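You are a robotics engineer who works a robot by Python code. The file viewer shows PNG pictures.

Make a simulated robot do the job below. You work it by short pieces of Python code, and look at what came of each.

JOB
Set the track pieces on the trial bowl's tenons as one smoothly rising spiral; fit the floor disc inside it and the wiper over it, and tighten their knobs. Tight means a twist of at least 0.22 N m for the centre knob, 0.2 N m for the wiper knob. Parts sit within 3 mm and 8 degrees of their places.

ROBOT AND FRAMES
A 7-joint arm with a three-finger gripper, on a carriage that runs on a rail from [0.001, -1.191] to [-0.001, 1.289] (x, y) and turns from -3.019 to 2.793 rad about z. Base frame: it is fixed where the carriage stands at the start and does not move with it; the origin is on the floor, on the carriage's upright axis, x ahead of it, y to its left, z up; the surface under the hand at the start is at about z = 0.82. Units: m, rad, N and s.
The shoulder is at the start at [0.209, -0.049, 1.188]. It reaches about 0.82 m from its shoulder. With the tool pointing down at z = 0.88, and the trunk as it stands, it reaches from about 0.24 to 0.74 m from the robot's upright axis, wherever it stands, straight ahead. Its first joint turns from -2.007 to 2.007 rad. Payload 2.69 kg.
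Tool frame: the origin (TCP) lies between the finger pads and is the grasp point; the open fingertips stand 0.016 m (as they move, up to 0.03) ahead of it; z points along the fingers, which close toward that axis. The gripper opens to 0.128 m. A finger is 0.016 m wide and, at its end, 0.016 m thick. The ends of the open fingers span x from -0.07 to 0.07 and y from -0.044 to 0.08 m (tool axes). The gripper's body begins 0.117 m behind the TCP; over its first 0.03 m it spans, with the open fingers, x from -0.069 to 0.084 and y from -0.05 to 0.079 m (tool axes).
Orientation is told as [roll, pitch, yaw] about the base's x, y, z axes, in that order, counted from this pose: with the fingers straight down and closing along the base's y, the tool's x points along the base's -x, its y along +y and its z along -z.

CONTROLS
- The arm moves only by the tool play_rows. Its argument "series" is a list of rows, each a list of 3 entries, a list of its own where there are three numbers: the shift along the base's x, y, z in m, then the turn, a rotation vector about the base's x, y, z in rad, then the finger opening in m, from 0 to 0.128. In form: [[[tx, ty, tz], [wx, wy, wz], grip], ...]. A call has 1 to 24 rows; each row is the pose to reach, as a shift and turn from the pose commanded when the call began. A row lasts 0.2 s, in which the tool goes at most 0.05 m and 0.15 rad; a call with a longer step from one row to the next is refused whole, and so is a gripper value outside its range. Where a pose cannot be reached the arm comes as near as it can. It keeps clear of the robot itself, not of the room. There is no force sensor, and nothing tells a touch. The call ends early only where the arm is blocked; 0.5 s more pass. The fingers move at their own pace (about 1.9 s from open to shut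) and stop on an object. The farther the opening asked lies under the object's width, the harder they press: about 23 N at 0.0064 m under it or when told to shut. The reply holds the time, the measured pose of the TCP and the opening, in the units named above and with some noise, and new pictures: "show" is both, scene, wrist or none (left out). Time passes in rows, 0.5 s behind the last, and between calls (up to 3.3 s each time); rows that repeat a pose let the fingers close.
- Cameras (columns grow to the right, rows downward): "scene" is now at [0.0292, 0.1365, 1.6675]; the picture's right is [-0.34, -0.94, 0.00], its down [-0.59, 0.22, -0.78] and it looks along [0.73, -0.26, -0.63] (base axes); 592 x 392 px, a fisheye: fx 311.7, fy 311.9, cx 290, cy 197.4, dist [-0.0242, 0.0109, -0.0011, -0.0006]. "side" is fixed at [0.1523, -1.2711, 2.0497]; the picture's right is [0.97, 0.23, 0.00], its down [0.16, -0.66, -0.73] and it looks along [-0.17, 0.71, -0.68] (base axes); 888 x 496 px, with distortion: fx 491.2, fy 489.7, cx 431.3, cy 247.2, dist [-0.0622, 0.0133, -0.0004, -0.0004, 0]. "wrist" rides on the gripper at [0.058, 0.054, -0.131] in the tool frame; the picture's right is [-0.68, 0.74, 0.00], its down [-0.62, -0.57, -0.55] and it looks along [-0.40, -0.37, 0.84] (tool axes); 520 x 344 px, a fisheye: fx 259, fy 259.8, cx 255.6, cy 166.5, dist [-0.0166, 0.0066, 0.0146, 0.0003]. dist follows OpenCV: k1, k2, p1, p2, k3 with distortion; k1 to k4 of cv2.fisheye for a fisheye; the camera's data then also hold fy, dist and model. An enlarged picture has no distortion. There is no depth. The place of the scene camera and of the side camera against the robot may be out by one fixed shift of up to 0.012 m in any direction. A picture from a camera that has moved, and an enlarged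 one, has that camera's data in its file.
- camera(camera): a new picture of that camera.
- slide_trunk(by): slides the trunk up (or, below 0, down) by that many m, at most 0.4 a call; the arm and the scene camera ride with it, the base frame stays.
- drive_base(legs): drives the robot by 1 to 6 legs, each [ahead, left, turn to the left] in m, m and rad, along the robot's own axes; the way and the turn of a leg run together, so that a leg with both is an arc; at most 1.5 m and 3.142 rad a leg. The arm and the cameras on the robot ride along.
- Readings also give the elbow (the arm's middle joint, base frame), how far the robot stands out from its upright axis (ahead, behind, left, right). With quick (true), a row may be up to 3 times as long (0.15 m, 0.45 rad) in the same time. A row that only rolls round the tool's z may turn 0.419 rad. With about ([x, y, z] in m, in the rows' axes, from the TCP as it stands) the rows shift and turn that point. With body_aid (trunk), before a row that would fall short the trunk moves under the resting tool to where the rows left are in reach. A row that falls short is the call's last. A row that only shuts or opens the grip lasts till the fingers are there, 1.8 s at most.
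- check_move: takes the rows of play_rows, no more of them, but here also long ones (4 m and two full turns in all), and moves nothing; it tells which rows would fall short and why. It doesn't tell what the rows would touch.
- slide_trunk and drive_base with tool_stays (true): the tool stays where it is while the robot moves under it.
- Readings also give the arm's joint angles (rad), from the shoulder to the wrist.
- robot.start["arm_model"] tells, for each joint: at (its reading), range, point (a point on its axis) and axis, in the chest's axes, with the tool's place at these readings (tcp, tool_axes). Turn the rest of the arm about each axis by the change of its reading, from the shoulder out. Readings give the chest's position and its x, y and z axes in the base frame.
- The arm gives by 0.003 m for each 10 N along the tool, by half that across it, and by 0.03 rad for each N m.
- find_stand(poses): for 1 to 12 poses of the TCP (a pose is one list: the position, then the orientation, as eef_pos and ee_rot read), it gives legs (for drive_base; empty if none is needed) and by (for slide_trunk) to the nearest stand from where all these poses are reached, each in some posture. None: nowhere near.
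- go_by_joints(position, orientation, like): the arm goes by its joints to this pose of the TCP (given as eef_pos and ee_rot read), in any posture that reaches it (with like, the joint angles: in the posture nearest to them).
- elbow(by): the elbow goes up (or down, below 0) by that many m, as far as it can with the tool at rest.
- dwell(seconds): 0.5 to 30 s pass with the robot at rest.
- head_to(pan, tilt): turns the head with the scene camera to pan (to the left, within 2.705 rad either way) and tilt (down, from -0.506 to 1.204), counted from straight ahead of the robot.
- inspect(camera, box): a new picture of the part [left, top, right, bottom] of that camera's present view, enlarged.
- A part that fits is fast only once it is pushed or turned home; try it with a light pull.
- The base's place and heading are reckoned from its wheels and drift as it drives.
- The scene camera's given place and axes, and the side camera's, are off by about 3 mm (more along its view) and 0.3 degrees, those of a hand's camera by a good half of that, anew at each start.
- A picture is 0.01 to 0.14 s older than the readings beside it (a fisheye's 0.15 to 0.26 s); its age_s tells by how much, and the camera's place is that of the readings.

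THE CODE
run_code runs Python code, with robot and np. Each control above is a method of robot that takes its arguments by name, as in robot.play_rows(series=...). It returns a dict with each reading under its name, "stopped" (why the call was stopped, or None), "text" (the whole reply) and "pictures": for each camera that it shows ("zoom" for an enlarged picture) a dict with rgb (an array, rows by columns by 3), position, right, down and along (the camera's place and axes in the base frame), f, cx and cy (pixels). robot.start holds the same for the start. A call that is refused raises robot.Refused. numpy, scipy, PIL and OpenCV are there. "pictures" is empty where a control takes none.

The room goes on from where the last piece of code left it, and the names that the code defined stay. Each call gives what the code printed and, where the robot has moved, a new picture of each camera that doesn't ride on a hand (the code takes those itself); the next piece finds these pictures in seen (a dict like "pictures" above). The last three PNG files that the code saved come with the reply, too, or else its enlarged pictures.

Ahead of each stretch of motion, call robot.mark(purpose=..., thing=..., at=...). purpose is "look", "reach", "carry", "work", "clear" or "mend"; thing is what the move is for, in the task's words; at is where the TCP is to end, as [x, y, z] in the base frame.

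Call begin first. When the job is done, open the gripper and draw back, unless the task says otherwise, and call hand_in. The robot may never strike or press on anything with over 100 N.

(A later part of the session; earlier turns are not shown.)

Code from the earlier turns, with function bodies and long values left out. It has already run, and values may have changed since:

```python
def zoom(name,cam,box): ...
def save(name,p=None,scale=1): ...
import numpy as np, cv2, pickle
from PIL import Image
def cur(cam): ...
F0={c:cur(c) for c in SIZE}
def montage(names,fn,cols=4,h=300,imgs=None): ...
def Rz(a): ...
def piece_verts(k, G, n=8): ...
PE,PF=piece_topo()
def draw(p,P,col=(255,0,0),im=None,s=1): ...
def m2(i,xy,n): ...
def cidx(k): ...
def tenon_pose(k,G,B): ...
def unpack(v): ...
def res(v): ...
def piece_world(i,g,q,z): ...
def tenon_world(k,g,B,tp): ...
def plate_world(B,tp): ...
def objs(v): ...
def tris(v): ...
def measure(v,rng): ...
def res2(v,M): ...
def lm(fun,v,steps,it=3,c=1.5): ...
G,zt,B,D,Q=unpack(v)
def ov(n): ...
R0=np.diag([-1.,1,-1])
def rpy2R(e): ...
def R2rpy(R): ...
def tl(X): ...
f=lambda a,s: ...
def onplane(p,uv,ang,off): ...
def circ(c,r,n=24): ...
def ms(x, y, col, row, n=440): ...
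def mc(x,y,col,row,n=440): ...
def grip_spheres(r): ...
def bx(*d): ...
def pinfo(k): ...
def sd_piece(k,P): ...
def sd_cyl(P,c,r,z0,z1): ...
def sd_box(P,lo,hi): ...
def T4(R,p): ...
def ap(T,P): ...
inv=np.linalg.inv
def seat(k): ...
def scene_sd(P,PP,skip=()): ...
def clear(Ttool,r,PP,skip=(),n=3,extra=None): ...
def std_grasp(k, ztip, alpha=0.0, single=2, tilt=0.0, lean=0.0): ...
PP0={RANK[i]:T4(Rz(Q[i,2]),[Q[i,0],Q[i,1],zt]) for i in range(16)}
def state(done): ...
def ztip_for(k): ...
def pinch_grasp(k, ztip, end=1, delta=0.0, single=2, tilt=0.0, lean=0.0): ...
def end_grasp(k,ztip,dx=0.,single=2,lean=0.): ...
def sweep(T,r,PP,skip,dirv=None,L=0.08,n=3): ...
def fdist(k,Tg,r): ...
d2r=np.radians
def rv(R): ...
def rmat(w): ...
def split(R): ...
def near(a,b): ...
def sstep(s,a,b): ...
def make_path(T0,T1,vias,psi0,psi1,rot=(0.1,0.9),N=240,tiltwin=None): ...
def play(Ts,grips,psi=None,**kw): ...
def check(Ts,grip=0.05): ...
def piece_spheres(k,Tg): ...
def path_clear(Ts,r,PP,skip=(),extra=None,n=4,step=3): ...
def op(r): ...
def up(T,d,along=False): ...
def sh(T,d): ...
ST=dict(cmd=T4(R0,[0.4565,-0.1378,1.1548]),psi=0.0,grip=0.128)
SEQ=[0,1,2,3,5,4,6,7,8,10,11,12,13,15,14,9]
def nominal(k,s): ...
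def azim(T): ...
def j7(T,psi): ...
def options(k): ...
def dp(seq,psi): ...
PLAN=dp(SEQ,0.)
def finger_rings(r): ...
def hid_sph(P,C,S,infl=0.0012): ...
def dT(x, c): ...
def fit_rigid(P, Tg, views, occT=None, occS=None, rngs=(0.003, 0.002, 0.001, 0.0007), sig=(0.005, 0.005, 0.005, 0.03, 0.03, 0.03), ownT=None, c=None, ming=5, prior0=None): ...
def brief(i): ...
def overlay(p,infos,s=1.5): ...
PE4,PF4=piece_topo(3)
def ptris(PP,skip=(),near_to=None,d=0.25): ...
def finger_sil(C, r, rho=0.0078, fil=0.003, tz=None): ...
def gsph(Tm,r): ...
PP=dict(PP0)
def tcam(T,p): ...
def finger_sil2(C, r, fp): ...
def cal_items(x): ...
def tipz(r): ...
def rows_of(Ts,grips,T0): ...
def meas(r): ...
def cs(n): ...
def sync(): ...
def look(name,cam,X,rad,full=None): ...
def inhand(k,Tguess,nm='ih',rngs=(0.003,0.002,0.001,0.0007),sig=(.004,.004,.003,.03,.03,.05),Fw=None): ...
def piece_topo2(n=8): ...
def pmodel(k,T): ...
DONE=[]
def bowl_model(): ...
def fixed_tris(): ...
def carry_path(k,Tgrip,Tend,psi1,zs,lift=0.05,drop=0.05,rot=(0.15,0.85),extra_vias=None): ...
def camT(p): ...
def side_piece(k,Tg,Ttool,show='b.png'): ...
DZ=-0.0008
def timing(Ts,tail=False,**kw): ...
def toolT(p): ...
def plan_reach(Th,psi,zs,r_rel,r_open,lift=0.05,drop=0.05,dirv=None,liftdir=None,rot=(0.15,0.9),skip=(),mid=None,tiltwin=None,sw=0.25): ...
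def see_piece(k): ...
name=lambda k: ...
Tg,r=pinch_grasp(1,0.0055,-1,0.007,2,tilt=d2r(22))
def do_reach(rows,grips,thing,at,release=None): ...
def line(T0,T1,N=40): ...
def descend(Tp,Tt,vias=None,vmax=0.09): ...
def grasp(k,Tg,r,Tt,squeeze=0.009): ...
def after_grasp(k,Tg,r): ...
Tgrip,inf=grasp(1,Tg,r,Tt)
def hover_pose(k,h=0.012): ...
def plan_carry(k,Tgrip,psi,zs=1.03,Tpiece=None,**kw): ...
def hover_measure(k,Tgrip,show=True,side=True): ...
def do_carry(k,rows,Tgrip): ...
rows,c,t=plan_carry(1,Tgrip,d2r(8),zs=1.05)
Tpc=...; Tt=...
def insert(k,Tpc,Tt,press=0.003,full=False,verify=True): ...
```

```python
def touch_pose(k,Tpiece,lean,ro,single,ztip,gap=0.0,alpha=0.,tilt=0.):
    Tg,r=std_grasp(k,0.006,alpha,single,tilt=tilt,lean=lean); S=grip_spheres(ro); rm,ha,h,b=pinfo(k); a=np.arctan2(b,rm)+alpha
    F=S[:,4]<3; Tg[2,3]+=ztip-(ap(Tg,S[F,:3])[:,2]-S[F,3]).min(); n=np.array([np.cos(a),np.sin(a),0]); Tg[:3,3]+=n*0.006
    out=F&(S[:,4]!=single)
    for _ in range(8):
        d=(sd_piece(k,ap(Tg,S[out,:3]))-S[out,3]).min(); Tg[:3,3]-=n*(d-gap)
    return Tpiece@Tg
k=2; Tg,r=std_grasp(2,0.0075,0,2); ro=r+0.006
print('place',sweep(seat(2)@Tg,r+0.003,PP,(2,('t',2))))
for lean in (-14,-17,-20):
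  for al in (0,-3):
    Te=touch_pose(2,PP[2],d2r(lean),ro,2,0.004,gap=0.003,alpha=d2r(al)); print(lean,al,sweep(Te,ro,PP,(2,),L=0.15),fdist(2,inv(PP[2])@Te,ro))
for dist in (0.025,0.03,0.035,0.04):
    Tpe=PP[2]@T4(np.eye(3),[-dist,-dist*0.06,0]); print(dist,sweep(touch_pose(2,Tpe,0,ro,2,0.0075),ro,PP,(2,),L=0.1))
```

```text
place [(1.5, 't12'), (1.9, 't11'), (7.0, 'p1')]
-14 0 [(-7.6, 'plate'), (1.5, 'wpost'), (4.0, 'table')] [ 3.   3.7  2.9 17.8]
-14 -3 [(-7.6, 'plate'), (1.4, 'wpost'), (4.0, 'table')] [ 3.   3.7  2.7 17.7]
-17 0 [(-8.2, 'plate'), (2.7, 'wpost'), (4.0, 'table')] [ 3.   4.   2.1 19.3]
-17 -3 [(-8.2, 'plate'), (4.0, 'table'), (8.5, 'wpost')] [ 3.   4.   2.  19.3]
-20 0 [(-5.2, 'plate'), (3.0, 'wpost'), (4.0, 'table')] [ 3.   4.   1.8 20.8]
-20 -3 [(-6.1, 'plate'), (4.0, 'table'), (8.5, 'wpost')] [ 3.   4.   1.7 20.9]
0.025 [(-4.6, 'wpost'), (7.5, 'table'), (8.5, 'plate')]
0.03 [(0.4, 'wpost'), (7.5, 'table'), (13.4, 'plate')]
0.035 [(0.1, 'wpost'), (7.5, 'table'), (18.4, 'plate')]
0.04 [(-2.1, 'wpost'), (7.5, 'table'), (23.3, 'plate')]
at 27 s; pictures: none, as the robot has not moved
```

```python
resu=[]
for s_i in (0,1):
 for dro in (0.004,):
  for lean in (-15,-20,-25,-30):
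   for tilt in (0,-8,-16):
    for al in (0,-4):
      Te=touch_pose(2,PP[2],d2r(lean),r+dro,s_i,0.003,gap=0.002,alpha=d2r(al),tilt=d2r(tilt)); S=grip_spheres(r+dro); Pl=ap(inv(PP[2])@Te,S[:,:3])
      tz=[round(float((Pl[S[:,4]==i,2]-S[S[:,4]==i,3]).min())*1000) for i in range(3)]
      print(s_i,lean,tilt,al,[x for x in sweep(Te,r+dro,PP,(2,),L=0.12) if x[1]!='table'],fdist(2,inv(PP[2])@Te,r+dro),tz)
```

```text
0 -15 0 0 [(-7.4, 'plate'), (3.8, 'wpost')] [-0.2  2.   2.8 16.5] [3, 16, 16]
0 -15 0 -4 [(-8.3, 'plate'), (3.5, 'wpost')] [-0.4  2.   2.8 16.4] [3, 16, 16]
0 -15 -8 0 [(-7.5, 'plate'), (9.1, 'wpost')] [-0.2  2.   2.9 13.4] [3, 12, 19]
0 -15 -8 -4 [(-7.5, 'plate'), (4.1, 'wpost')] [-0.3  2.   3.  14.1] [3, 12, 19]
0 -15 -16 0 [(-5.0, 'plate'), (4.8, 'wpost')] [-0.   2.   3.2 11.2] [3, 8, 23]
0 -15 -16 -4 [(-5.0, 'plate'), (0.7, 'wpost')] [-0.1  2.   3.2 12.9] [3, 8, 23]
0 -20 0 0 [(-5.2, 'plate'), (16.7, 'wpost')] [-1.3  2.   3.1 18.9] [3, 20, 20]
0 -20 0 -4 [(-6.1, 'plate'), (11.0, 'wpost')] [-1.5  2.   3.1 18.9] [3, 20, 20]
0 -20 -8 0 [(-5.0, 'plate'), (12.0, 'wpost')] [-1.7  2.   3.9 15.1] [3, 16, 23]
0 -20 -8 -4 [(-5.1, 'plate'), (6.5, 'wpost')] [-1.8  2.   3.9 16. ] [3, 16, 23]
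0 -20 -16 0 [(-4.3, 'plate'), (7.9, 'wpost')] [-1.8  2.   4.6 12.3] [3, 12, 27]
0 -20 -16 -4 [(-3.9, 'plate'), (3.7, 'wpost')] [-1.9  2.   4.5 14.2] [3, 12, 27]
0 -25 0 0 [(-2.8, 'plate'), (19.4, 'wpost')] [-2.   2.   3.4 21.3] [3, 24, 24]
0 -25 0 -4 [(-3.6, 'plate'), (13.6, 'wpost')] [-2.2  2.   3.4 21.5] [3, 24, 24]
0 -25 -8 0 [(-2.2, 'plate'), (14.4, 'wpost')] [-2.7  2.   4.6 17.1] [3, 20, 27]
0 -25 -8 -4 [(-2.6, 'plate'), (9.1, 'wpost')] [-2.8  2.   4.5 18.2] [3, 20, 27]
0 -25 -16 0 [(-0.5, 'plate'), (10.3, 'wpost')] [-3.2  2.   5.8 13.6] [3, 16, 31]
0 -25 -16 -4 [(-0.1, 'plate'), (6.2, 'wpost')] [-3.4  2.   5.7 15.6] [3, 16, 31]
0 -30 0 0 [(1.2, 'plate'), (21.7, 'wpost')] [-2.3  2.   3.7 23.8] [3, 27, 27]
0 -30 0 -4 [(0.1, 'plate'), (16.1, 'wpost')] [-2.5  2.   3.5 23.9] [3, 27, 27]
0 -30 -8 0 [(2.4, 'plate'), (17.5, 'wpost')] [-3.3  2.   5.3 19.2] [3, 23, 31]
0 -30 -8 -4 [(2.0, 'plate'), (12.5, 'wpost')] [-3.5  2.   5.2 20.5] [3, 23, 31]
0 -30 -16 0 [(3.7, 'plate'), (14.1, 'wpost')] [-4.3  2.   7.4 15.2] [3, 19, 34]
0 -30 -16 -4 [(3.5, 'plate'), (10.4, 'wpost')] [-4.4  2.   7.2 17.3] [3, 19, 34]
1 -15 0 0 [(-7.4, 'plate'), (2.8, 'wpost')] [ 2.8 -0.2  2.  16.5] [16, 3, 16]
1 -15 0 -4 [(-8.3, 'plate'), (4.5, 'wpost')] [ 2.8 -0.4  2.  16.4] [16, 3, 16]
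1 -15 -8 0 [(-7.5, 'plate'), (8.6, 'wpost')] [ 2.9 -0.2  2.  13.4] [19, 3, 12]
1 -15 -8 -4 [(-7.5, 'plate'), (4.1, 'wpost')] [ 3.  -0.3  2.  14.1] [19, 3, 12]
1 -15 -16 0 [(-5.0, 'plate'), (4.8, 'wpost')] [ 3.2 -0.   2.  11.2] [23, 3, 8]
1 -15 -16 -4 [(-5.0, 'plate'), (0.7, 'wpost')] [ 3.2 -0.1  2.  12.9] [23, 3, 8]
1 -20 0 0 [(-5.2, 'plate'), (16.1, 'wpost')] [ 3.1 -1.3  2.  18.9] [20, 3, 20]
1 -20 0 -4 [(-6.1, 'plate'), (11.0, 'wpost')] [ 3.1 -1.5  2.  18.9] [20, 3, 20]
1 -20 -8 0 [(-5.0, 'plate'), (12.0, 'wpost')] [ 3.9 -1.7  2.  15.1] [23, 3, 16]
1 -20 -8 -4 [(-5.1, 'plate'), (6.5, 'wpost')] [ 3.9 -1.8  2.  16. ] [23, 3, 16]
1 -20 -16 0 [(-4.3, 'plate'), (7.9, 'wpost')] [ 4.6 -1.8  2.  12.3] [27, 3, 12]
1 -20 -16 -4 [(-3.9, 'plate'), (3.7, 'wpost')] [ 4.5 -1.9  2.  14.2] [27, 3, 12]
1 -25 0 0 [(-2.8, 'plate'), (19.4, 'wpost')] [ 3.4 -2.   2.  21.3] [24, 3, 24]
1 -25 0 -4 [(-3.6, 'plate'), (13.6, 'wpost')] [ 3.4 -2.2  2.  21.5] [24, 3, 24]
1 -25 -8 0 [(-2.2, 'plate'), (14.4, 'wpost')] [ 4.6 -2.7  2.  17.1] [27, 3, 20]
1 -25 -8 -4 [(-2.6, 'plate'), (9.1, 'wpost')] [ 4.5 -2.8  2.  18.2] [27, 3, 20]
1 -25 -16 0 [(-0.5, 'plate'), (10.3, 'wpost')] [ 5.8 -3.2  2.  13.6] [31, 3, 16]
1 -25 -16 -4 [(-0.1, 'plate'), (6.2, 'wpost')] [ 5.7 -3.4  2.  15.6] [31, 3, 16]
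1 -30 0 0 [(1.2, 'plate'), (21.7, 'wpost')] [ 3.7 -2.3  2.  23.8] [27, 3, 27]
1 -30 0 -4 [(0.1, 'plate'), (16.1, 'wpost')] [ 3.5 -2.5  2.  23.9] [27, 3, 27]
1 -30 -8 0 [(2.4, 'plate'), (17.5, 'wpost')] [ 5.3 -3.3  2.  19.2] [31, 3, 23]
1 -30 -8 -4 [(2.0, 'plate'), (12.5, 'wpost')] [ 5.2 -3.5  2.  20.5] [31, 3, 23]
1 -30 -16 0 [(3.7, 'plate'), (14.1, 'wpost')] [ 7.4 -4.3  2.  15.2] [34, 3, 19]
1 -30 -16 -4 [(3.5, 'plate'), (10.4, 'wpost')] [ 7.2 -4.4  2.  17.3] [34, 3, 19]
at 27 s; pictures: none, as the robot has not moved
```

```python
resu=[]
for s_i in (0,1,2):
  for delta in (0.008,0.012,0.016):
   for tilt in (0,-6,-10,-14):
    for lean in (0,-4,-7,-10):
      for zt_ in (0.011,0.014):
        Tg,r=pinch_grasp(2,zt_,-1,delta,s_i,tilt=d2r(tilt),lean=d2r(lean))
        a=clear(PP[2]@Tg,r+0.004,PP,(2,),n=3); b=clear(seat(2)@Tg,r+0.003,PP,(2,('t',2)),n=2)
        S=grip_spheres(r); Pl=ap(Tg,S[:,:3]); tz=[round(float((Pl[S[:,4]==i,2]-S[S[:,4]==i,3]).min())*1000) for i in range(3)]
        resu.append((min(a[0][0],b[0][0]+1),s_i,delta,tilt,lean,zt_,a,b,tz))
resu.sort(key=lambda x:-x[0])
for x in resu[:25]: print(x)
```

```text
(5.1, 0, 0.016, 0, -10, 0.011, [(5.1, 'plate'), (5.5, 'table'), (8.8, 'wpost')], [(4.3, 't3'), (5.6, 'plate')], [10, 14, 6])
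(5.1, 1, 0.016, 0, -10, 0.011, [(5.1, 'plate'), (5.5, 'table'), (9.1, 'wpost')], [(4.3, 't3'), (5.6, 'plate')], [6, 10, 14])
(5.1, 2, 0.016, 0, -10, 0.011, [(5.1, 'plate'), (5.5, 'table'), (9.7, 'wpost')], [(4.3, 't3'), (5.6, 'plate')], [14, 6, 10])
(4.6, 0, 0.016, 0, -10, 0.014, [(4.6, 'plate'), (8.5, 'table'), (8.8, 'wpost')], [(7.2, 't3'), (8.6, 'plate')], [13, 17, 9])
(4.6, 1, 0.016, 0, -10, 0.014, [(4.6, 'plate'), (8.5, 'table'), (9.1, 'wpost')], [(7.2, 't3'), (8.6, 'plate')], [9, 13, 17])
(4.6, 2, 0.016, 0, -10, 0.014, [(4.6, 'plate'), (8.5, 'table'), (9.7, 'wpost')], [(7.2, 't3'), (8.6, 'plate')], [17, 9, 13])
(4.3, 0, 0.016, -6, -4, 0.014, [(4.3, 'plate'), (8.7, 'table'), (9.2, 'wpost')], [(3.5, 't3'), (8.8, 'plate')], [9, 15, 12])
(4.3, 1, 0.016, -6, -4, 0.014, [(4.3, 'plate'), (8.7, 'table'), (9.6, 'wpost')], [(3.5, 't3'), (8.8, 'plate')], [12, 9, 15])
(4.2, 0, 0.016, -6, -7, 0.014, [(5.9, 'plate'), (8.5, 'table'), (14.4, 'wpost')], [(3.2, 't3'), (8.6, 'plate')], [9, 16, 10])
(4.2, 1, 0.016, -6, -7, 0.014, [(5.9, 'plate'), (8.5, 'table'), (15.4, 'wpost')], [(3.2, 't3'), (8.6, 'plate')], [10, 9, 16])
(4.2, 2, 0.016, -6, -7, 0.014, [(5.9, 'plate'), (8.5, 'table'), (8.6, 'wpost')], [(3.2, 't3'), (8.6, 'plate')], [16, 10, 9])
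(4.0, 0, 0.016, -6, -10, 0.014, [(6.6, 'plate'), (8.3, 'table'), (16.8, 'wpost')], [(3.0, 't3'), (8.5, 'plate')], [9, 17, 9])
(4.0, 1, 0.016, -6, -10, 0.014, [(6.6, 'plate'), (8.3, 'table'), (16.8, 'wpost')], [(3.0, 't3'), (8.5, 'plate')], [9, 9, 17])
(4.0, 2, 0.016, -6, -10, 0.014, [(6.6, 'plate'), (8.3, 'table'), (15.8, 'wpost')], [(3.0, 't3'), (8.5, 'plate')], [17, 9, 9])
(3.8, 0, 0.012, -6, -10, 0.014, [(4.3, 'plate'), (8.3, 'table'), (13.1, 'wpost')], [(2.8, 't3'), (8.5, 'plate')], [9, 17, 9])
(3.8, 1, 0.012, -6, -10, 0.014, [(4.3, 'plate'), (8.3, 'table'), (13.1, 'wpost')], [(2.8, 't3'), (8.5, 'plate')], [9, 9, 17])
(3.8, 2, 0.012, -6, -10, 0.014, [(4.3, 'plate'), (8.3, 'table'), (13.1, 'wpost')], [(2.8, 't3'), (8.5, 'plate')], [17, 9, 9])
(2.9, 0, 0.012, -6, -7, 0.014, [(2.9, 'plate'), (8.5, 'table'), (11.6, 'wpost')], [(3.1, 't3'), (8.6, 'plate')], [9, 16, 10])
(2.9, 1, 0.012, -6, -7, 0.014, [(2.9, 'plate'), (8.5, 'table'), (11.4, 'wpost')], [(3.1, 't3'), (8.6, 'plate')], [10, 9, 16])
(2.9, 2, 0.012, -6, -7, 0.014, [(2.9, 'plate'), (8.5, 'table'), (11.0, 'wpost')], [(3.1, 't3'), (8.6, 'plate')], [16, 10, 9])
(2.7, 0, 0.016, 0, -7, 0.011, [(2.7, 'plate'), (3.0, 'wpost'), (7.1, 'table')], [(4.5, 't3'), (7.2, 'plate')], [10, 13, 8])
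(2.7, 0, 0.016, 0, -7, 0.014, [(2.7, 'plate'), (3.0, 'wpost'), (10.1, 'table')], [(7.5, 't3'), (10.2, 'plate')], [13, 16, 11])
(2.7, 2, 0.016, 0, -7, 0.011, [(2.7, 'plate'), (3.2, 'wpost'), (7.1, 'table')], [(4.5, 't3'), (7.2, 'plate')], [13, 8, 10])
(2.7, 2, 0.016, 0, -7, 0.014, [(2.7, 'plate'), (3.2, 'wpost'), (10.1, 'table')], [(7.5, 't3'), (10.2, 'plate')], [16, 11, 13])
(2.3, 0, 0.012, 0, -10, 0.011, [(2.3, 'plate'), (5.5, 'table'), (6.6, 'wpost')], [(4.2, 't3'), (5.6, 'plate')], [10, 14, 6])
at 27 s; pictures: none, as the robot has not moved
```

```python
_nom=nominal
def nominal(k,s):
    if k==2: return pinch_grasp(2,0.014,-1,0.016,s,tilt=d2r(-5),lean=d2r(-7))
    return _nom(k,s)
def replan():
    global PLAN
    PP0.update({k:PP[k] for k in range(16) if k not in DONE})
    PLAN={k:(s,a,b) for k,s,a,b in dp([k for k in SEQ if k not in DONE],ST['psi'])}
    print({k:(s,round(np.degrees(a)),round(np.degrees(b))) for k,(s,a,b) in PLAN.items()})
replan()
k=2; s_i,pa,pb=PLAN[k]; Tg,r=nominal(k,s_i); Tp=PP[k]@Tg
print(fdist(k,Tg,r),sweep(Tp,r+0.004,PP,(k,),L=0.2))
Th=up(Tp,0.04,along=True)
rows,grips=plan_reach(Th,pa,1.06,0.0263+0.004,r+0.004,dirv=-Th[:3,2],drop=0.05,rot=(0.12,0.62))
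```

```text
{2: (2, 72, -46), 3: (0, -90, 76), 5: (2, 87, 109), 4: (0, 78, 32), 6: (2, -54, 74), 7: (0, 90, -83), 8: (2, -30, 1), 10: (1, 2, 53), 11: (2, 41, -99), 12: (1, -40, -11), 13: (1, 6, -42), 15: (2, -137, 52), 14: (1, 62, -73), 9: (2, 44, -33)}
[-2.1  0.5 17.1 17.6] [(2.8, 'plate'), (9.3, 'table'), (10.0, 'wpost')]
clear [(3.2, 'p1', 0.0), (6.1, 'plate', 0.0), (8.6, 't10', 0.0), (13.1, 'base', 0.0), (14.5, 't11', 0.0), (14.6, 'wpost', 1.0)]
18 would fall short: row 12, 13, 14, 15, 16, 17, 18 (row 12: the arm is stretched; short by 0.006 m and 0.017 rad; no clear posture reaches the last pose from here; it does with the tool turned by [-0.087, -0.244, 0.0] rad about the base axes; with body_aid the robot looks for a place from which the rows are in reach)
at 27 s; pictures: scene, side
```

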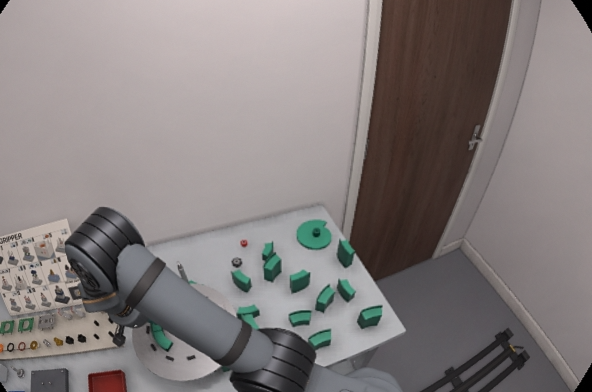

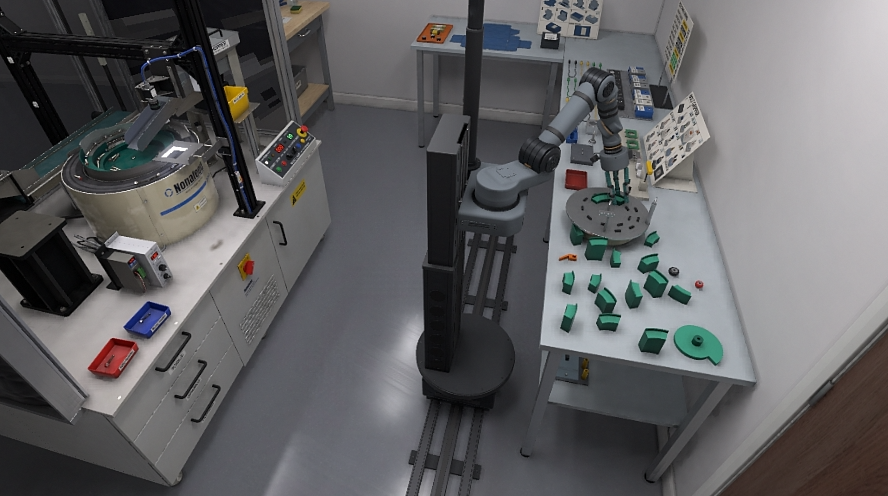

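```python
T0=ST['cmd']; T1=T4(T0[:3,:3],T0[:3,3]+[0.012,0,0.115])
w0,a0=split(T0[:3,:3]); T1[:3,:3]=rmat(w0*0.4)@Rz(a0+d2r(12))@R0
Ts,_=make_path(T0,T1,[T0[:3,3]+[0,0,0.04],T0[:3,3]+[0,0,0.08]],ST['psi'],ST['psi'],rot=(0.35,1.0),N=80)
print(path_clear(Ts[4:],0.0303,PP))
rows,u=timing(Ts,v_start=0.08,zone=0.015)
robot.mark(purpose='clear',thing=name(1),at=T1[:3,3].tolist())
rr=play([T0]+rows,op(0.0303))
robot.mark(purpose='reach',thing=name(2),at=Tp[:3,3].tolist())
rr=robot.drive_base(legs=[[0,0.12,0]],tool_stays=True); ST['r']=rr; print(rr['text'])
def see_bowl(show=True,rngs=(.006,.004,.002,.001,.0007)):
    Fw=cur('wrist'); Tm=toolT(Fw); S=gsph(Tm,ST['r']['opening']/2+0.008)
    for j,bxx in enumerate(([90,0,290,190],[230,0,430,190],[90,120,290,310],[230,120,430,310])): zoom('bw%d'%j,'wrist',bxx)['cam']='wrist'
    vw=[cs('bw%d'%j) for j in range(4)]; P,T,own=bowl_model()
    ms_=[pmodel(j,PP[j]) for j in DONE]; P=np.vstack([P]+[m[0][::5] for m in ms_]); T=np.vstack([T]+[m[1][::5] for m in ms_]); own=np.vstack([own]+[m[2] for m in ms_])
    dB,infB=fit_rigid(P,T,vw,fixed_tris(),S,ownT=own,c=B[:3],ming=9,sig=(.005,.005,.003,.005,.005,.008),rngs=rngs)
    Tt=inv(dB)@Tm; print('bowl',brief(infB),'| true-cmd',((Tt[:3,3]-ST['cmd'][:3,3])*1000).round(2),(rv(Tt[:3,:3]@ST['cmd'][:3,:3].T)*1000).round(1))
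    if show: montage(['bw%d'%j for j in range(4)],'a.png',cols=2,h=480,imgs=[overlay(q,[infB],1) for q in vw])
    return Tt,dB
Tt,dB=see_bowl()
side_piece(1,PP[1],None)
```

```text
[(3.0, 'p1', 0.0), (4.7, 'plate', 0.0), (7.9, 't10', 0.0), (11.7, 'base', 0.0)]
t 28.6 rows 7 err mm [ 1.05 -1.76 -0.24] mrad [ 2.1  5.2 -4.5] open 0.0446 q [-0.602, -0.166, 0.585, 1.595, -0.459, 1.07, 0.26] chest 1.2085
time_s: 31.8
eef_pos: [0.5127, 0.3482, 1.0456]
ee_rot: [-0.1, -0.109, 0.325]
opening: 0.0446
joint angles: [-0.483, -0.072, 0.372, 1.984, -0.403, 0.829, 0.157]
elbow: [0.3169, 0.2676, 1.4637]
trunk travel left (down, up): [-0.825, 0.165]
robot x, y, heading: [0.0017, 0.1202, -0.004]
stands out: [0.56, 0.218, 1.379, 1.521]
chest position: [-0.0002, 0.1204, 1.2083]
chest axes: [[1.0, -0.0005, 0.0], [0.0005, 1.0, -0.0003], [0.0, 0.0003, 1.0]]
head pan, tilt: [-0.347, 0.684]
bowl vis 637 good 341 med 0.22 x [0.8, -0.5, 0.87, 0.12, -0.59, -0.25] sd [0.06, 0.05, 0.14, 1.06, 1.37, 0.57] | true-cmd [ 1.45 -2.09 -0.02] [ 2.2  2.6 -3.7]
side: vis 211 good 200 med 0.06 x [0.37, 0.02, 0.68, 1.12, -0.59, -1.24] sd [0.1, 0.3, 0.21, 3.99, 5.11, 6.68] 
   in seat mm [ 0.17 -0.34 -0.12] mrad [-0.1 -1.3 -1.2]
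at 32 s; pictures: scene, side, a.png, b.png
```

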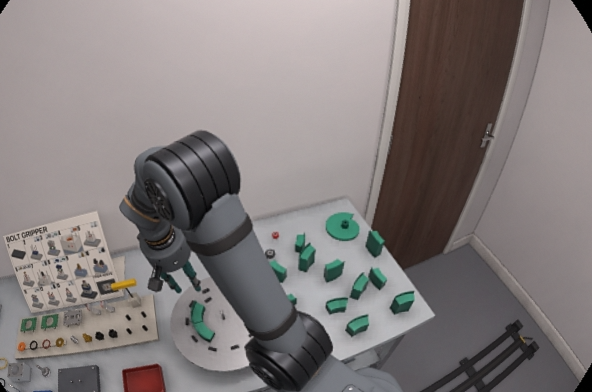

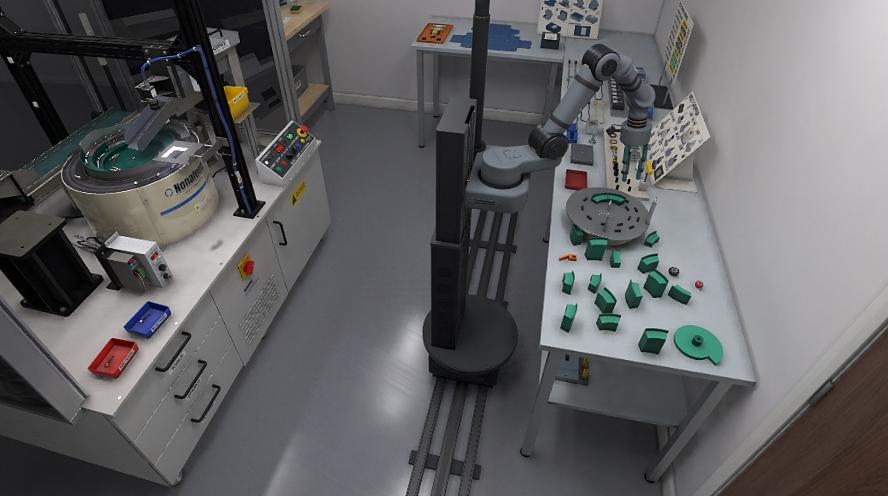

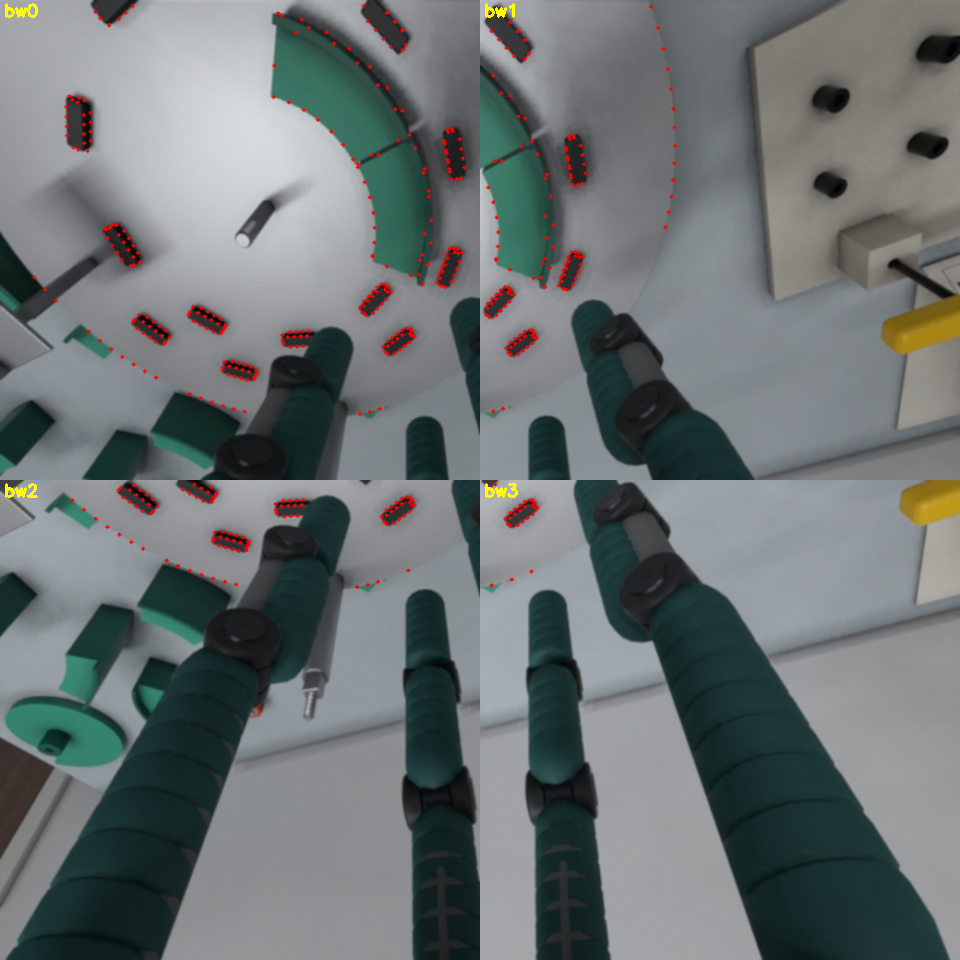

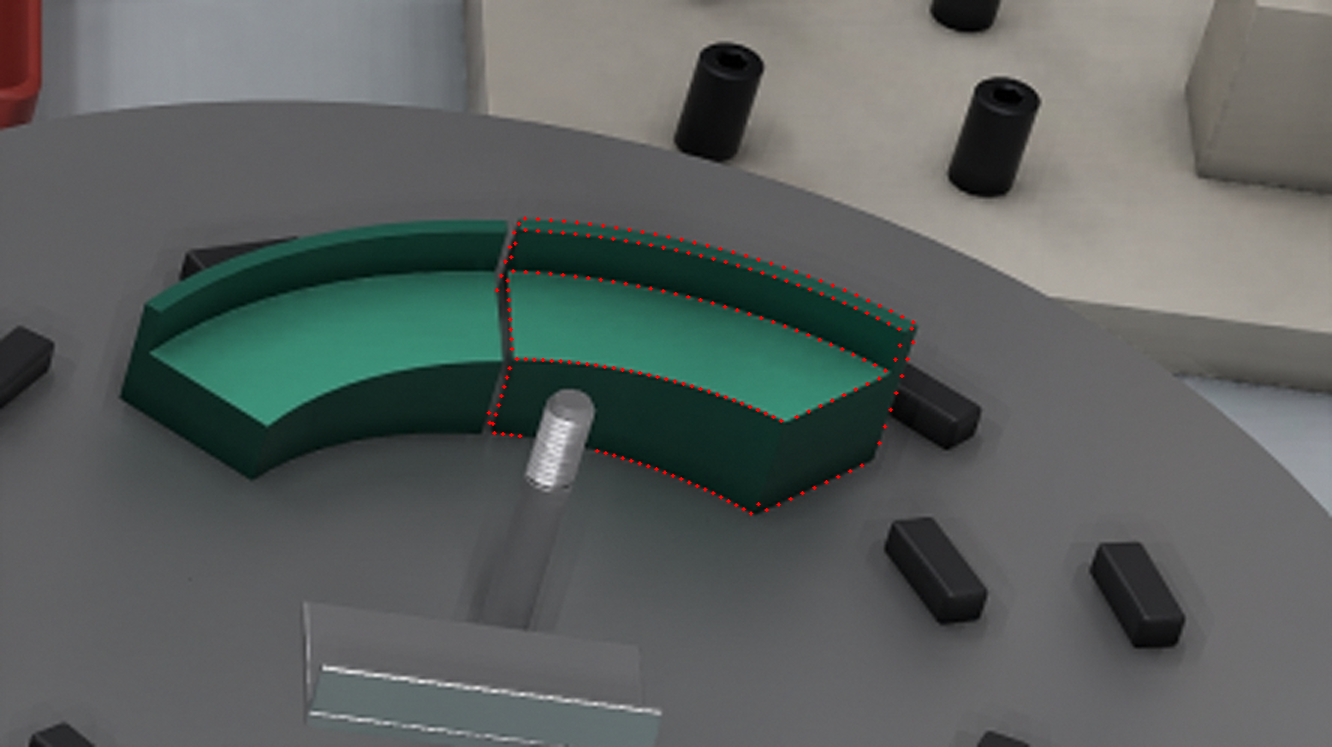

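```python
DZ=-0.0004
for j in DONE: PP[j]=up(seat(j),DZ)
BASEY=0.12
def azim(T):
    p=T[:3,3]-0.28*T[:3,2]; return np.arctan2(p[1]-BASEY,p[0]-0.1)
ST['cmd']=Tt; replan()
k=2; s_i,pa,pb=PLAN[k]; Tg,r=nominal(k,s_i); Tp=PP[k]@Tg; Th=up(Tp,0.04,along=True); d=-Th[:3,2]
Ts,_=make_path(Tt,Th,[Tt[:3,3]+[0.07,0,0.015],Th[:3,3]+d*0.15+[0,0.03,0],Th[:3,3]+d*0.06],ST['psi'],pa,rot=(0,0.7))
c=path_clear(Ts,r+0.004,PP,n=5); print(c)
rows,u=timing(Ts,tail=True); t=check(rows+[Tp]); print(len(rows),t)
if c[0][0]>8 and t.startswith('every'):
    do_reach(rows,[op(r+0.004)]*len(rows),name(k),Tp[:3,3]); Tt,inf=see_piece(k)
    look('s','side',PP[k][:3,3]+[0,0,0.04],0.07,F0['side']); save('s')
```

```text
{2: (2, 72, -46), 3: (0, -90, 76), 5: (0, -33, -11), 4: (1, -42, -88), 6: (0, -174, -46), 7: (2, -150, 37), 8: (2, -30, 1), 10: (1, 2, 53), 11: (2, 41, -99), 12: (1, -40, -11), 13: (1, 6, -42), 15: (2, -137, 52), 14: (1, 62, -73), 9: (2, 44, -33)}
[(11.3, 'plate', 1.0), (14.6, 'wpost', 1.0), (23.5, 'p2', 1.0), (46.0, 'base', 1.0), (48.9, 't13', 1.0)]
13 every row is in reach
t 34.9 rows 13 err mm [ 0.2   0.81 -0.59] mrad [ 0.  -2.6 -6.1] open 0.0446 q [-0.133, -0.073, 1.271, 0.81, -0.34, 1.421, -1.482] chest 1.2083
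piece 2 vis 155 good 118 med 0.09 x [1.63, -1.72, 0.11, 0.08, 0.24, -0.92] sd [0.08, 0.08, 0.44, 2.84, 2.94, 2.59]
true-cmd mm [-0.05  0.75 -0.82] mrad [-1.6 -1.5 -2.6]
at 35 s; pictures: scene, side, a.png, s.png
```

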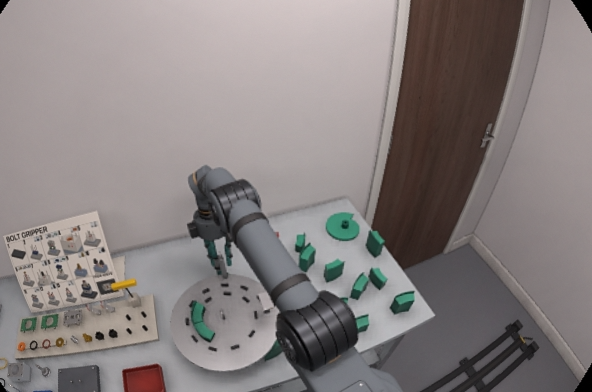

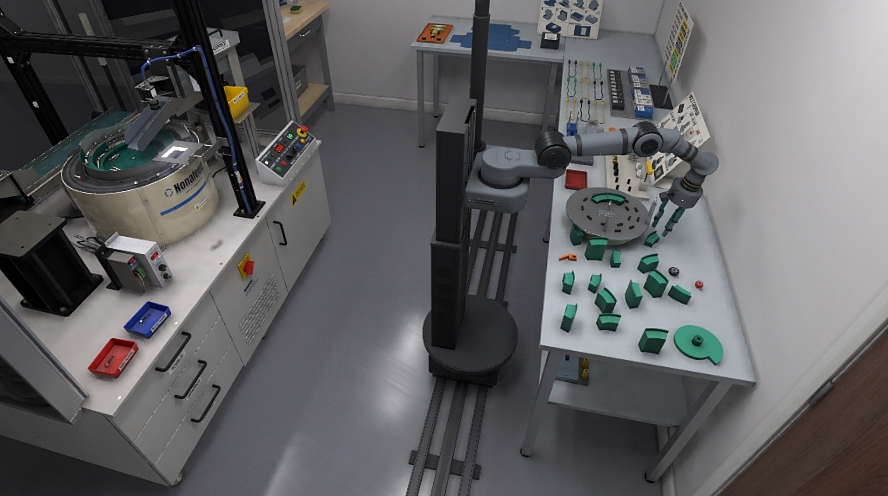

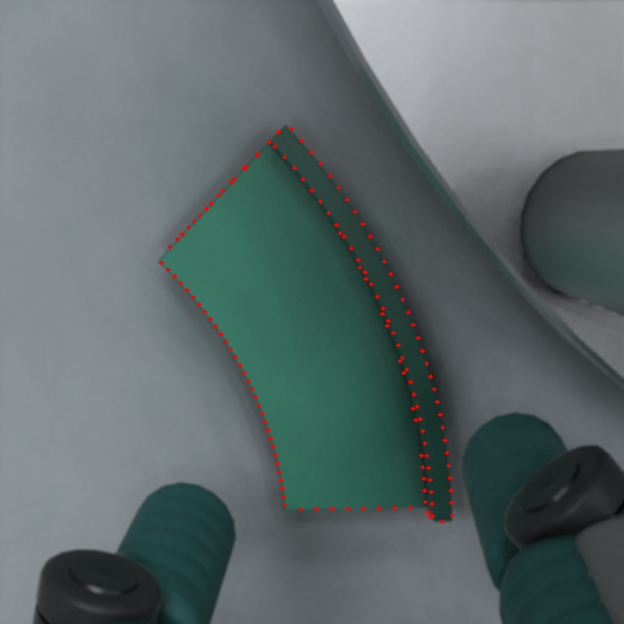

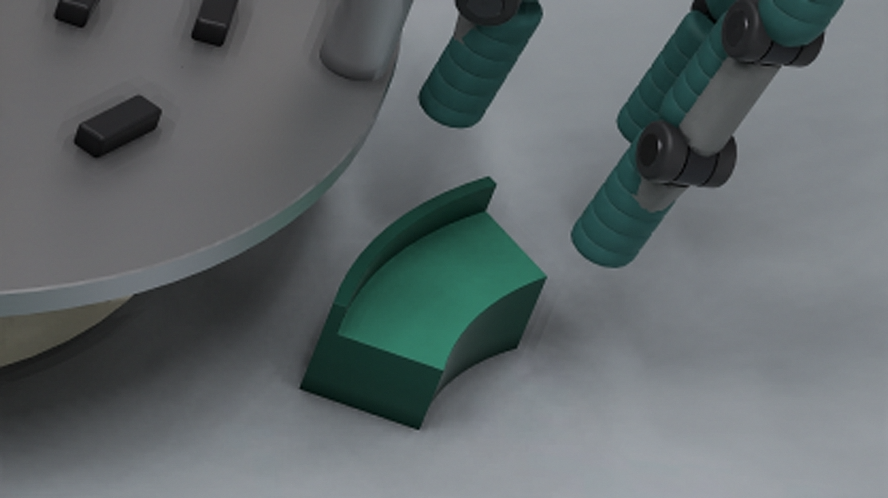

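```python
def after_grasp(k,Tg,r,wide=False):
    Fw=cur('wrist'); Tm=toolT(Fw); rc=ST['r']['opening']/2+0.008; T0=Tm@inv(Tg)
    look('ih','wrist',ap(T0,[0,0,pinfo(k)[2]*0.6]),0.05,Fw); p=cs('ih'); P,T_,TT=pmodel(k,T0)
    dd,inf=fit_rigid(P,T_,[p],None,gsph(Tm,rc),ownT=TT,sig=(.004,.004,.003,.1,.1,.08) if wide else (.003,.003,.002,.015,.015,.04),rngs=(.005,.004,.003,.002,.001,.0007) if wide else (.003,.002,.001,.0007))
    Tgrip=inv(dd@T0)@Tm
    print('opening',ST['r']['opening'],'expected',round(op(r),4),'| in hand',brief(inf)); Image.fromarray(overlay(p,[inf],1.2)).save('a.png')
    return Tgrip,inf
Tgrip,inf=grasp(k,Tg,r,Tt)
Tgrip,inf=after_grasp(k,Tg,r,wide=True)
look('s','side',PP[k][:3,3]+[0,0,0.02],0.05,F0['side'])
Image.fromarray(draw(cs('s'),ap(PP[k],piece_verts(k,G,4)),s=1.2)).save('b.png')
```

```text
t 36.9 rows 5 err mm [ 0.43 -0.44  0.74] mrad [ 1.  -2.9  1.9] open 0.0368 q [-0.133, -0.077, 1.335, 0.833, -0.3, 1.312, -1.454] chest 1.2083
opening 0.0368 expected 0.0367 | in hand vis 140 good 64 med 0.13 x [0.97, -0.58, -0.13, 10.43, 13.24, 19.24] sd [0.15, 0.09, 0.62, 7.98, 12.42, 4.13]
opening 0.0368 expected 0.0367 | in hand vis 162 good 100 med 0.11 x [2.59, -1.13, -0.81, -29.16, -304.68, -1.21] sd [0.11, 0.13, 0.44, 22.39, 15.15, 3.6]
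at 37 s; pictures: scene, side, a.png, b.png
```

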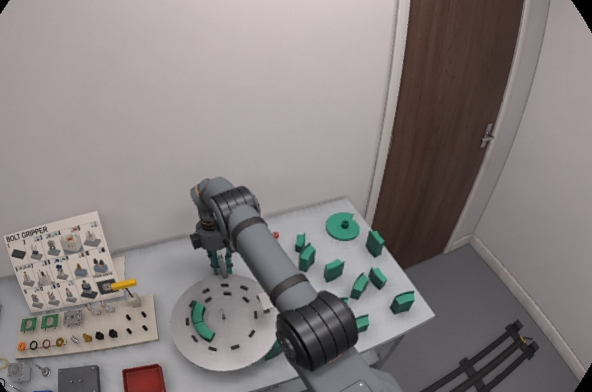

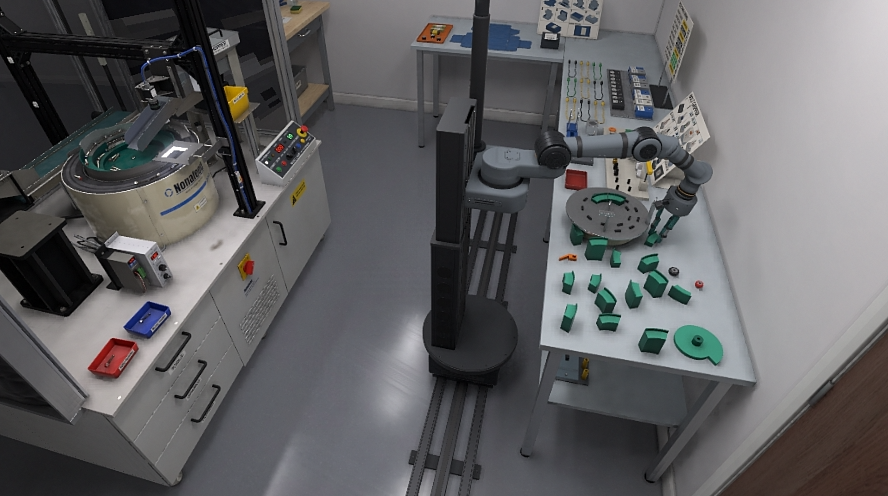

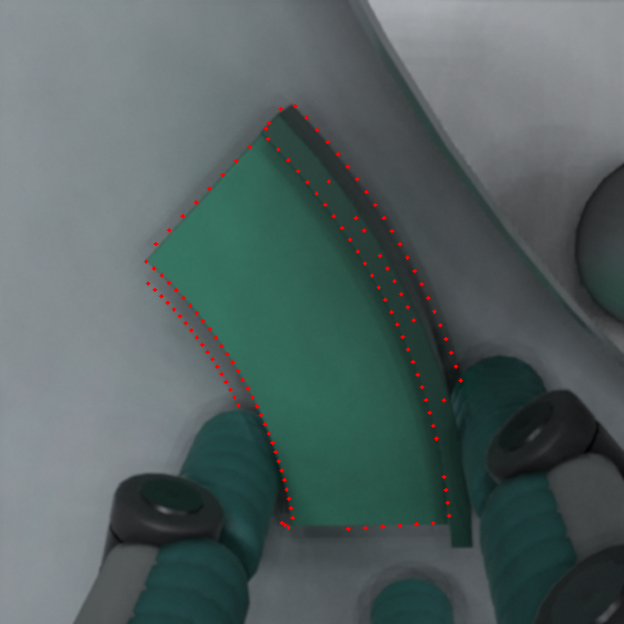

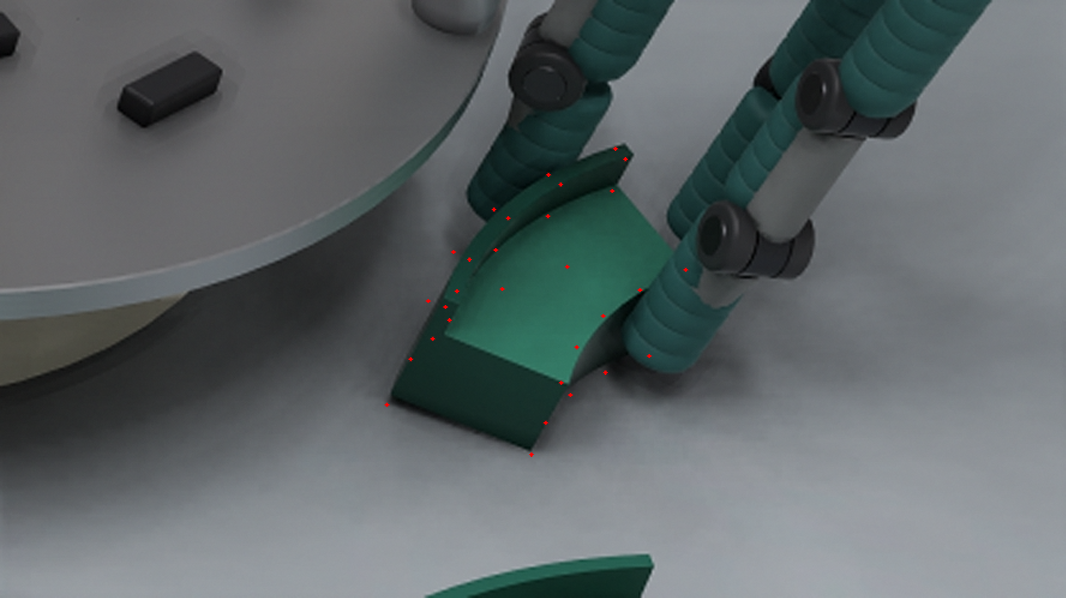

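```python
def multi_fit(k,T0s,views,occT,S,sig=(.002,.002,.002,.02,.02,.03),rngs=(.003,.002,.001,.0007)):
    out=[]
    for T0 in T0s:
        P,T_,TT=pmodel(k,T0); dd,inf=fit_rigid(P,T_,views,occT,S,ownT=TT,sig=sig,rngs=rngs); out.append((inf['good'],dd@T0,inf))
    print('starts',[o[0] for o in out]); return max(out,key=lambda o:o[0])[1:]
def leaned(T,a,zc=0.017): return T@dT(np.array([0,0,0,0,a,0.]),np.array([0,0,zc]))
Fw=cur('wrist'); Tm=toolT(Fw); S=gsph(ST['cmd'],0.0264)
Tn,inf=multi_fit(k,[sh(leaned(PP[k],d2r(-a)),[0.0007,-0.0006,0.0002*a]) for a in (0,2,4,6,8)],[cs('s')],None,S,sig=(.002,.0007,.002,.03,.03,.03))
e=inv(PP[k])@Tn; print(brief(inf),e[:3,3]*1000,np.degrees(rv(e[:3,:3])))
Image.fromarray(overlay(cs('s'),[inf],1.2)).save('b.png')
Tn2,inf=multi_fit(k,[Tm@inv(ST['cmd'])@sh(leaned(PP[k],d2r(-a)),[0.0007,-0.0006,0.0002*a]) for a in (0,2,4,6,8)],[cs('ih')],None,gsph(Tm,0.0264))
e=inv(PP[k])@ST['cmd']@inv(Tm)@Tn2; print(brief(inf),e[:3,3]*1000,np.degrees(rv(e[:3,:3])))
Image.fromarray(overlay(cs('ih'),[inf],1.2)).save('a.png')
```

```text
starts [139, 139, 139, 139, 141]
vis 169 good 141 med 0.07 x [-0.24, 0.16, 0.3, -36.41, -28.85, 24.76] sd [0.23, 0.66, 0.54, 4.24, 4.65, 2.97] [0.9621 0.2413 1.9856] [ 0.6317 -5.3918  1.3781]
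starts [93, 98, 100, 104, 110]
vis 133 good 110 med 0.09 x [-0.06, 0.21, -0.61, -30.95, -30.41, 23.89] sd [0.09, 0.11, 0.38, 10.87, 7.2, 3.12] [0.8948 0.0028 1.0721] [ 0.3411 -5.5272  1.3522]
at 37 s; pictures: b.png, a.png
```

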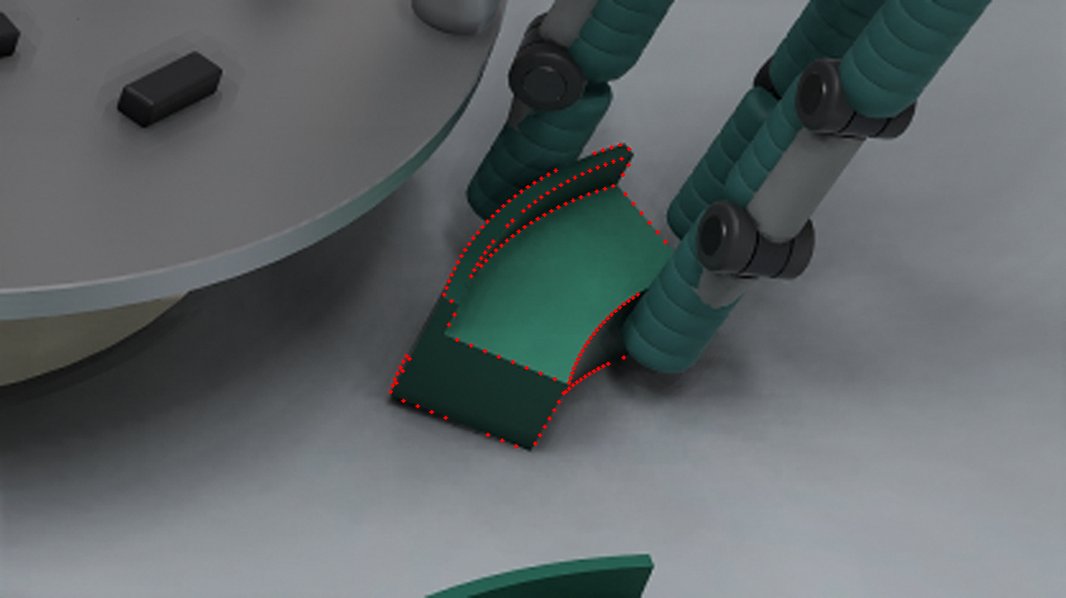

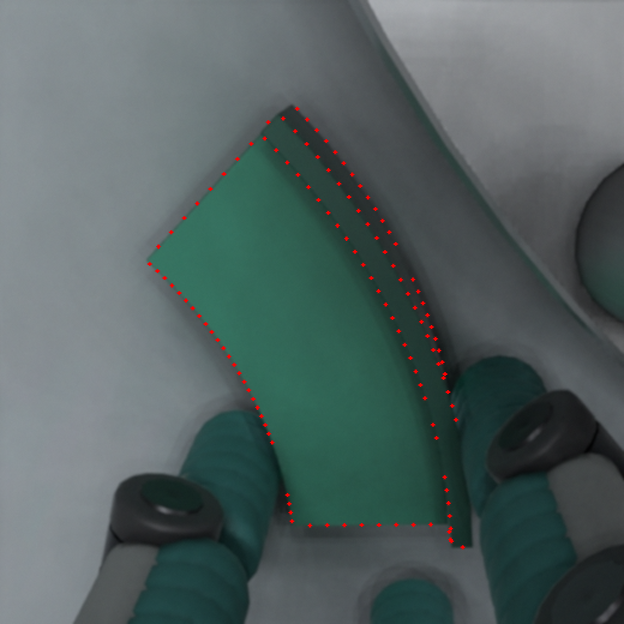

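```python
Tgrip=inv(Tn2)@Tm
Tend=hover_pose(2)@Tgrip; T0=ST['cmd']; p0=T0[:3,3]; d=-T0[:3,2]; p1=Tend[:3,3]
Ts,_=make_path(T0,Tend,[p0+d*0.04+[0.004,0,0],p0+d*0.12+[0.012,0,0],np.array([0.675,0.26,1.10]),np.array([0.56,0.31,1.10]),p1+[0,0,0.09],p1+[0,0,0.04]],ST['psi'],pb,rot=(0.25,0.85))
ex=piece_spheres(2,Tgrip); c=path_clear(Ts[2:],0.0264,PP,(2,),ex,n=7,step=1); print(c)
print(clear(seat(2)@Tgrip,0.0294,PP,(2,('t',2)),n=4))
rows,u=timing(Ts,tail=True,v_end=0.05,zone=0.01,v_start=0.1,vmax=0.24); t=check(rows); print(len(rows),t)
if c[0][0]>2 and t.startswith('every'): Tpc,Tt,inf,infB=do_carry(2,rows,Tgrip)
```

```text
[(3.0, 'table', 0.0), (5.0, 'p1', 0.98), (6.0, 't2', 1.0), (6.1, 'wpost', 0.42), (7.4, 'plate', 0.0), (11.9, 't12', 1.0), (13.8, 't11', 1.0)]
[(4.1, 't3'), (7.6, 't12'), (9.8, 'plate'), (11.6, 't13')]
24 every row is in reach
t 42.2 rows 24 err mm [ 2.46 -0.41 -0.1 ] mrad [1.4 0.1 4.5] open 0.0363 q [-0.834, 0.766, 0.731, 1.792, -0.058, 0.703, 0.599] chest 1.2086
piece vis 132 good 94 med 0.06 x [0.02, -0.14, -0.3, 7.41, 2.54, -2.42] sd [0.07, 0.13, 0.39, 10.68, 7.28, 3.69]
bowl  vis 317 good 221 med 0.16 x [-1.59, 1.28, 0.19, 5.05, 1.82, -0.28] sd [0.05, 0.07, 0.16, 1.31, 1.24, 0.67]
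wrist: in seat mm [ 1.82 -3.64 10.8 ] mrad [ 3.8 -0.4  3.1] | true-cmd [ 0.42  0.42 -0.78]
side : in seat mm [ 2.23 -3.82 11.04] mrad [ 4.7 -0.8  2.9] vis 105 good 98
at 42 s; pictures: scene, side, a.png
```

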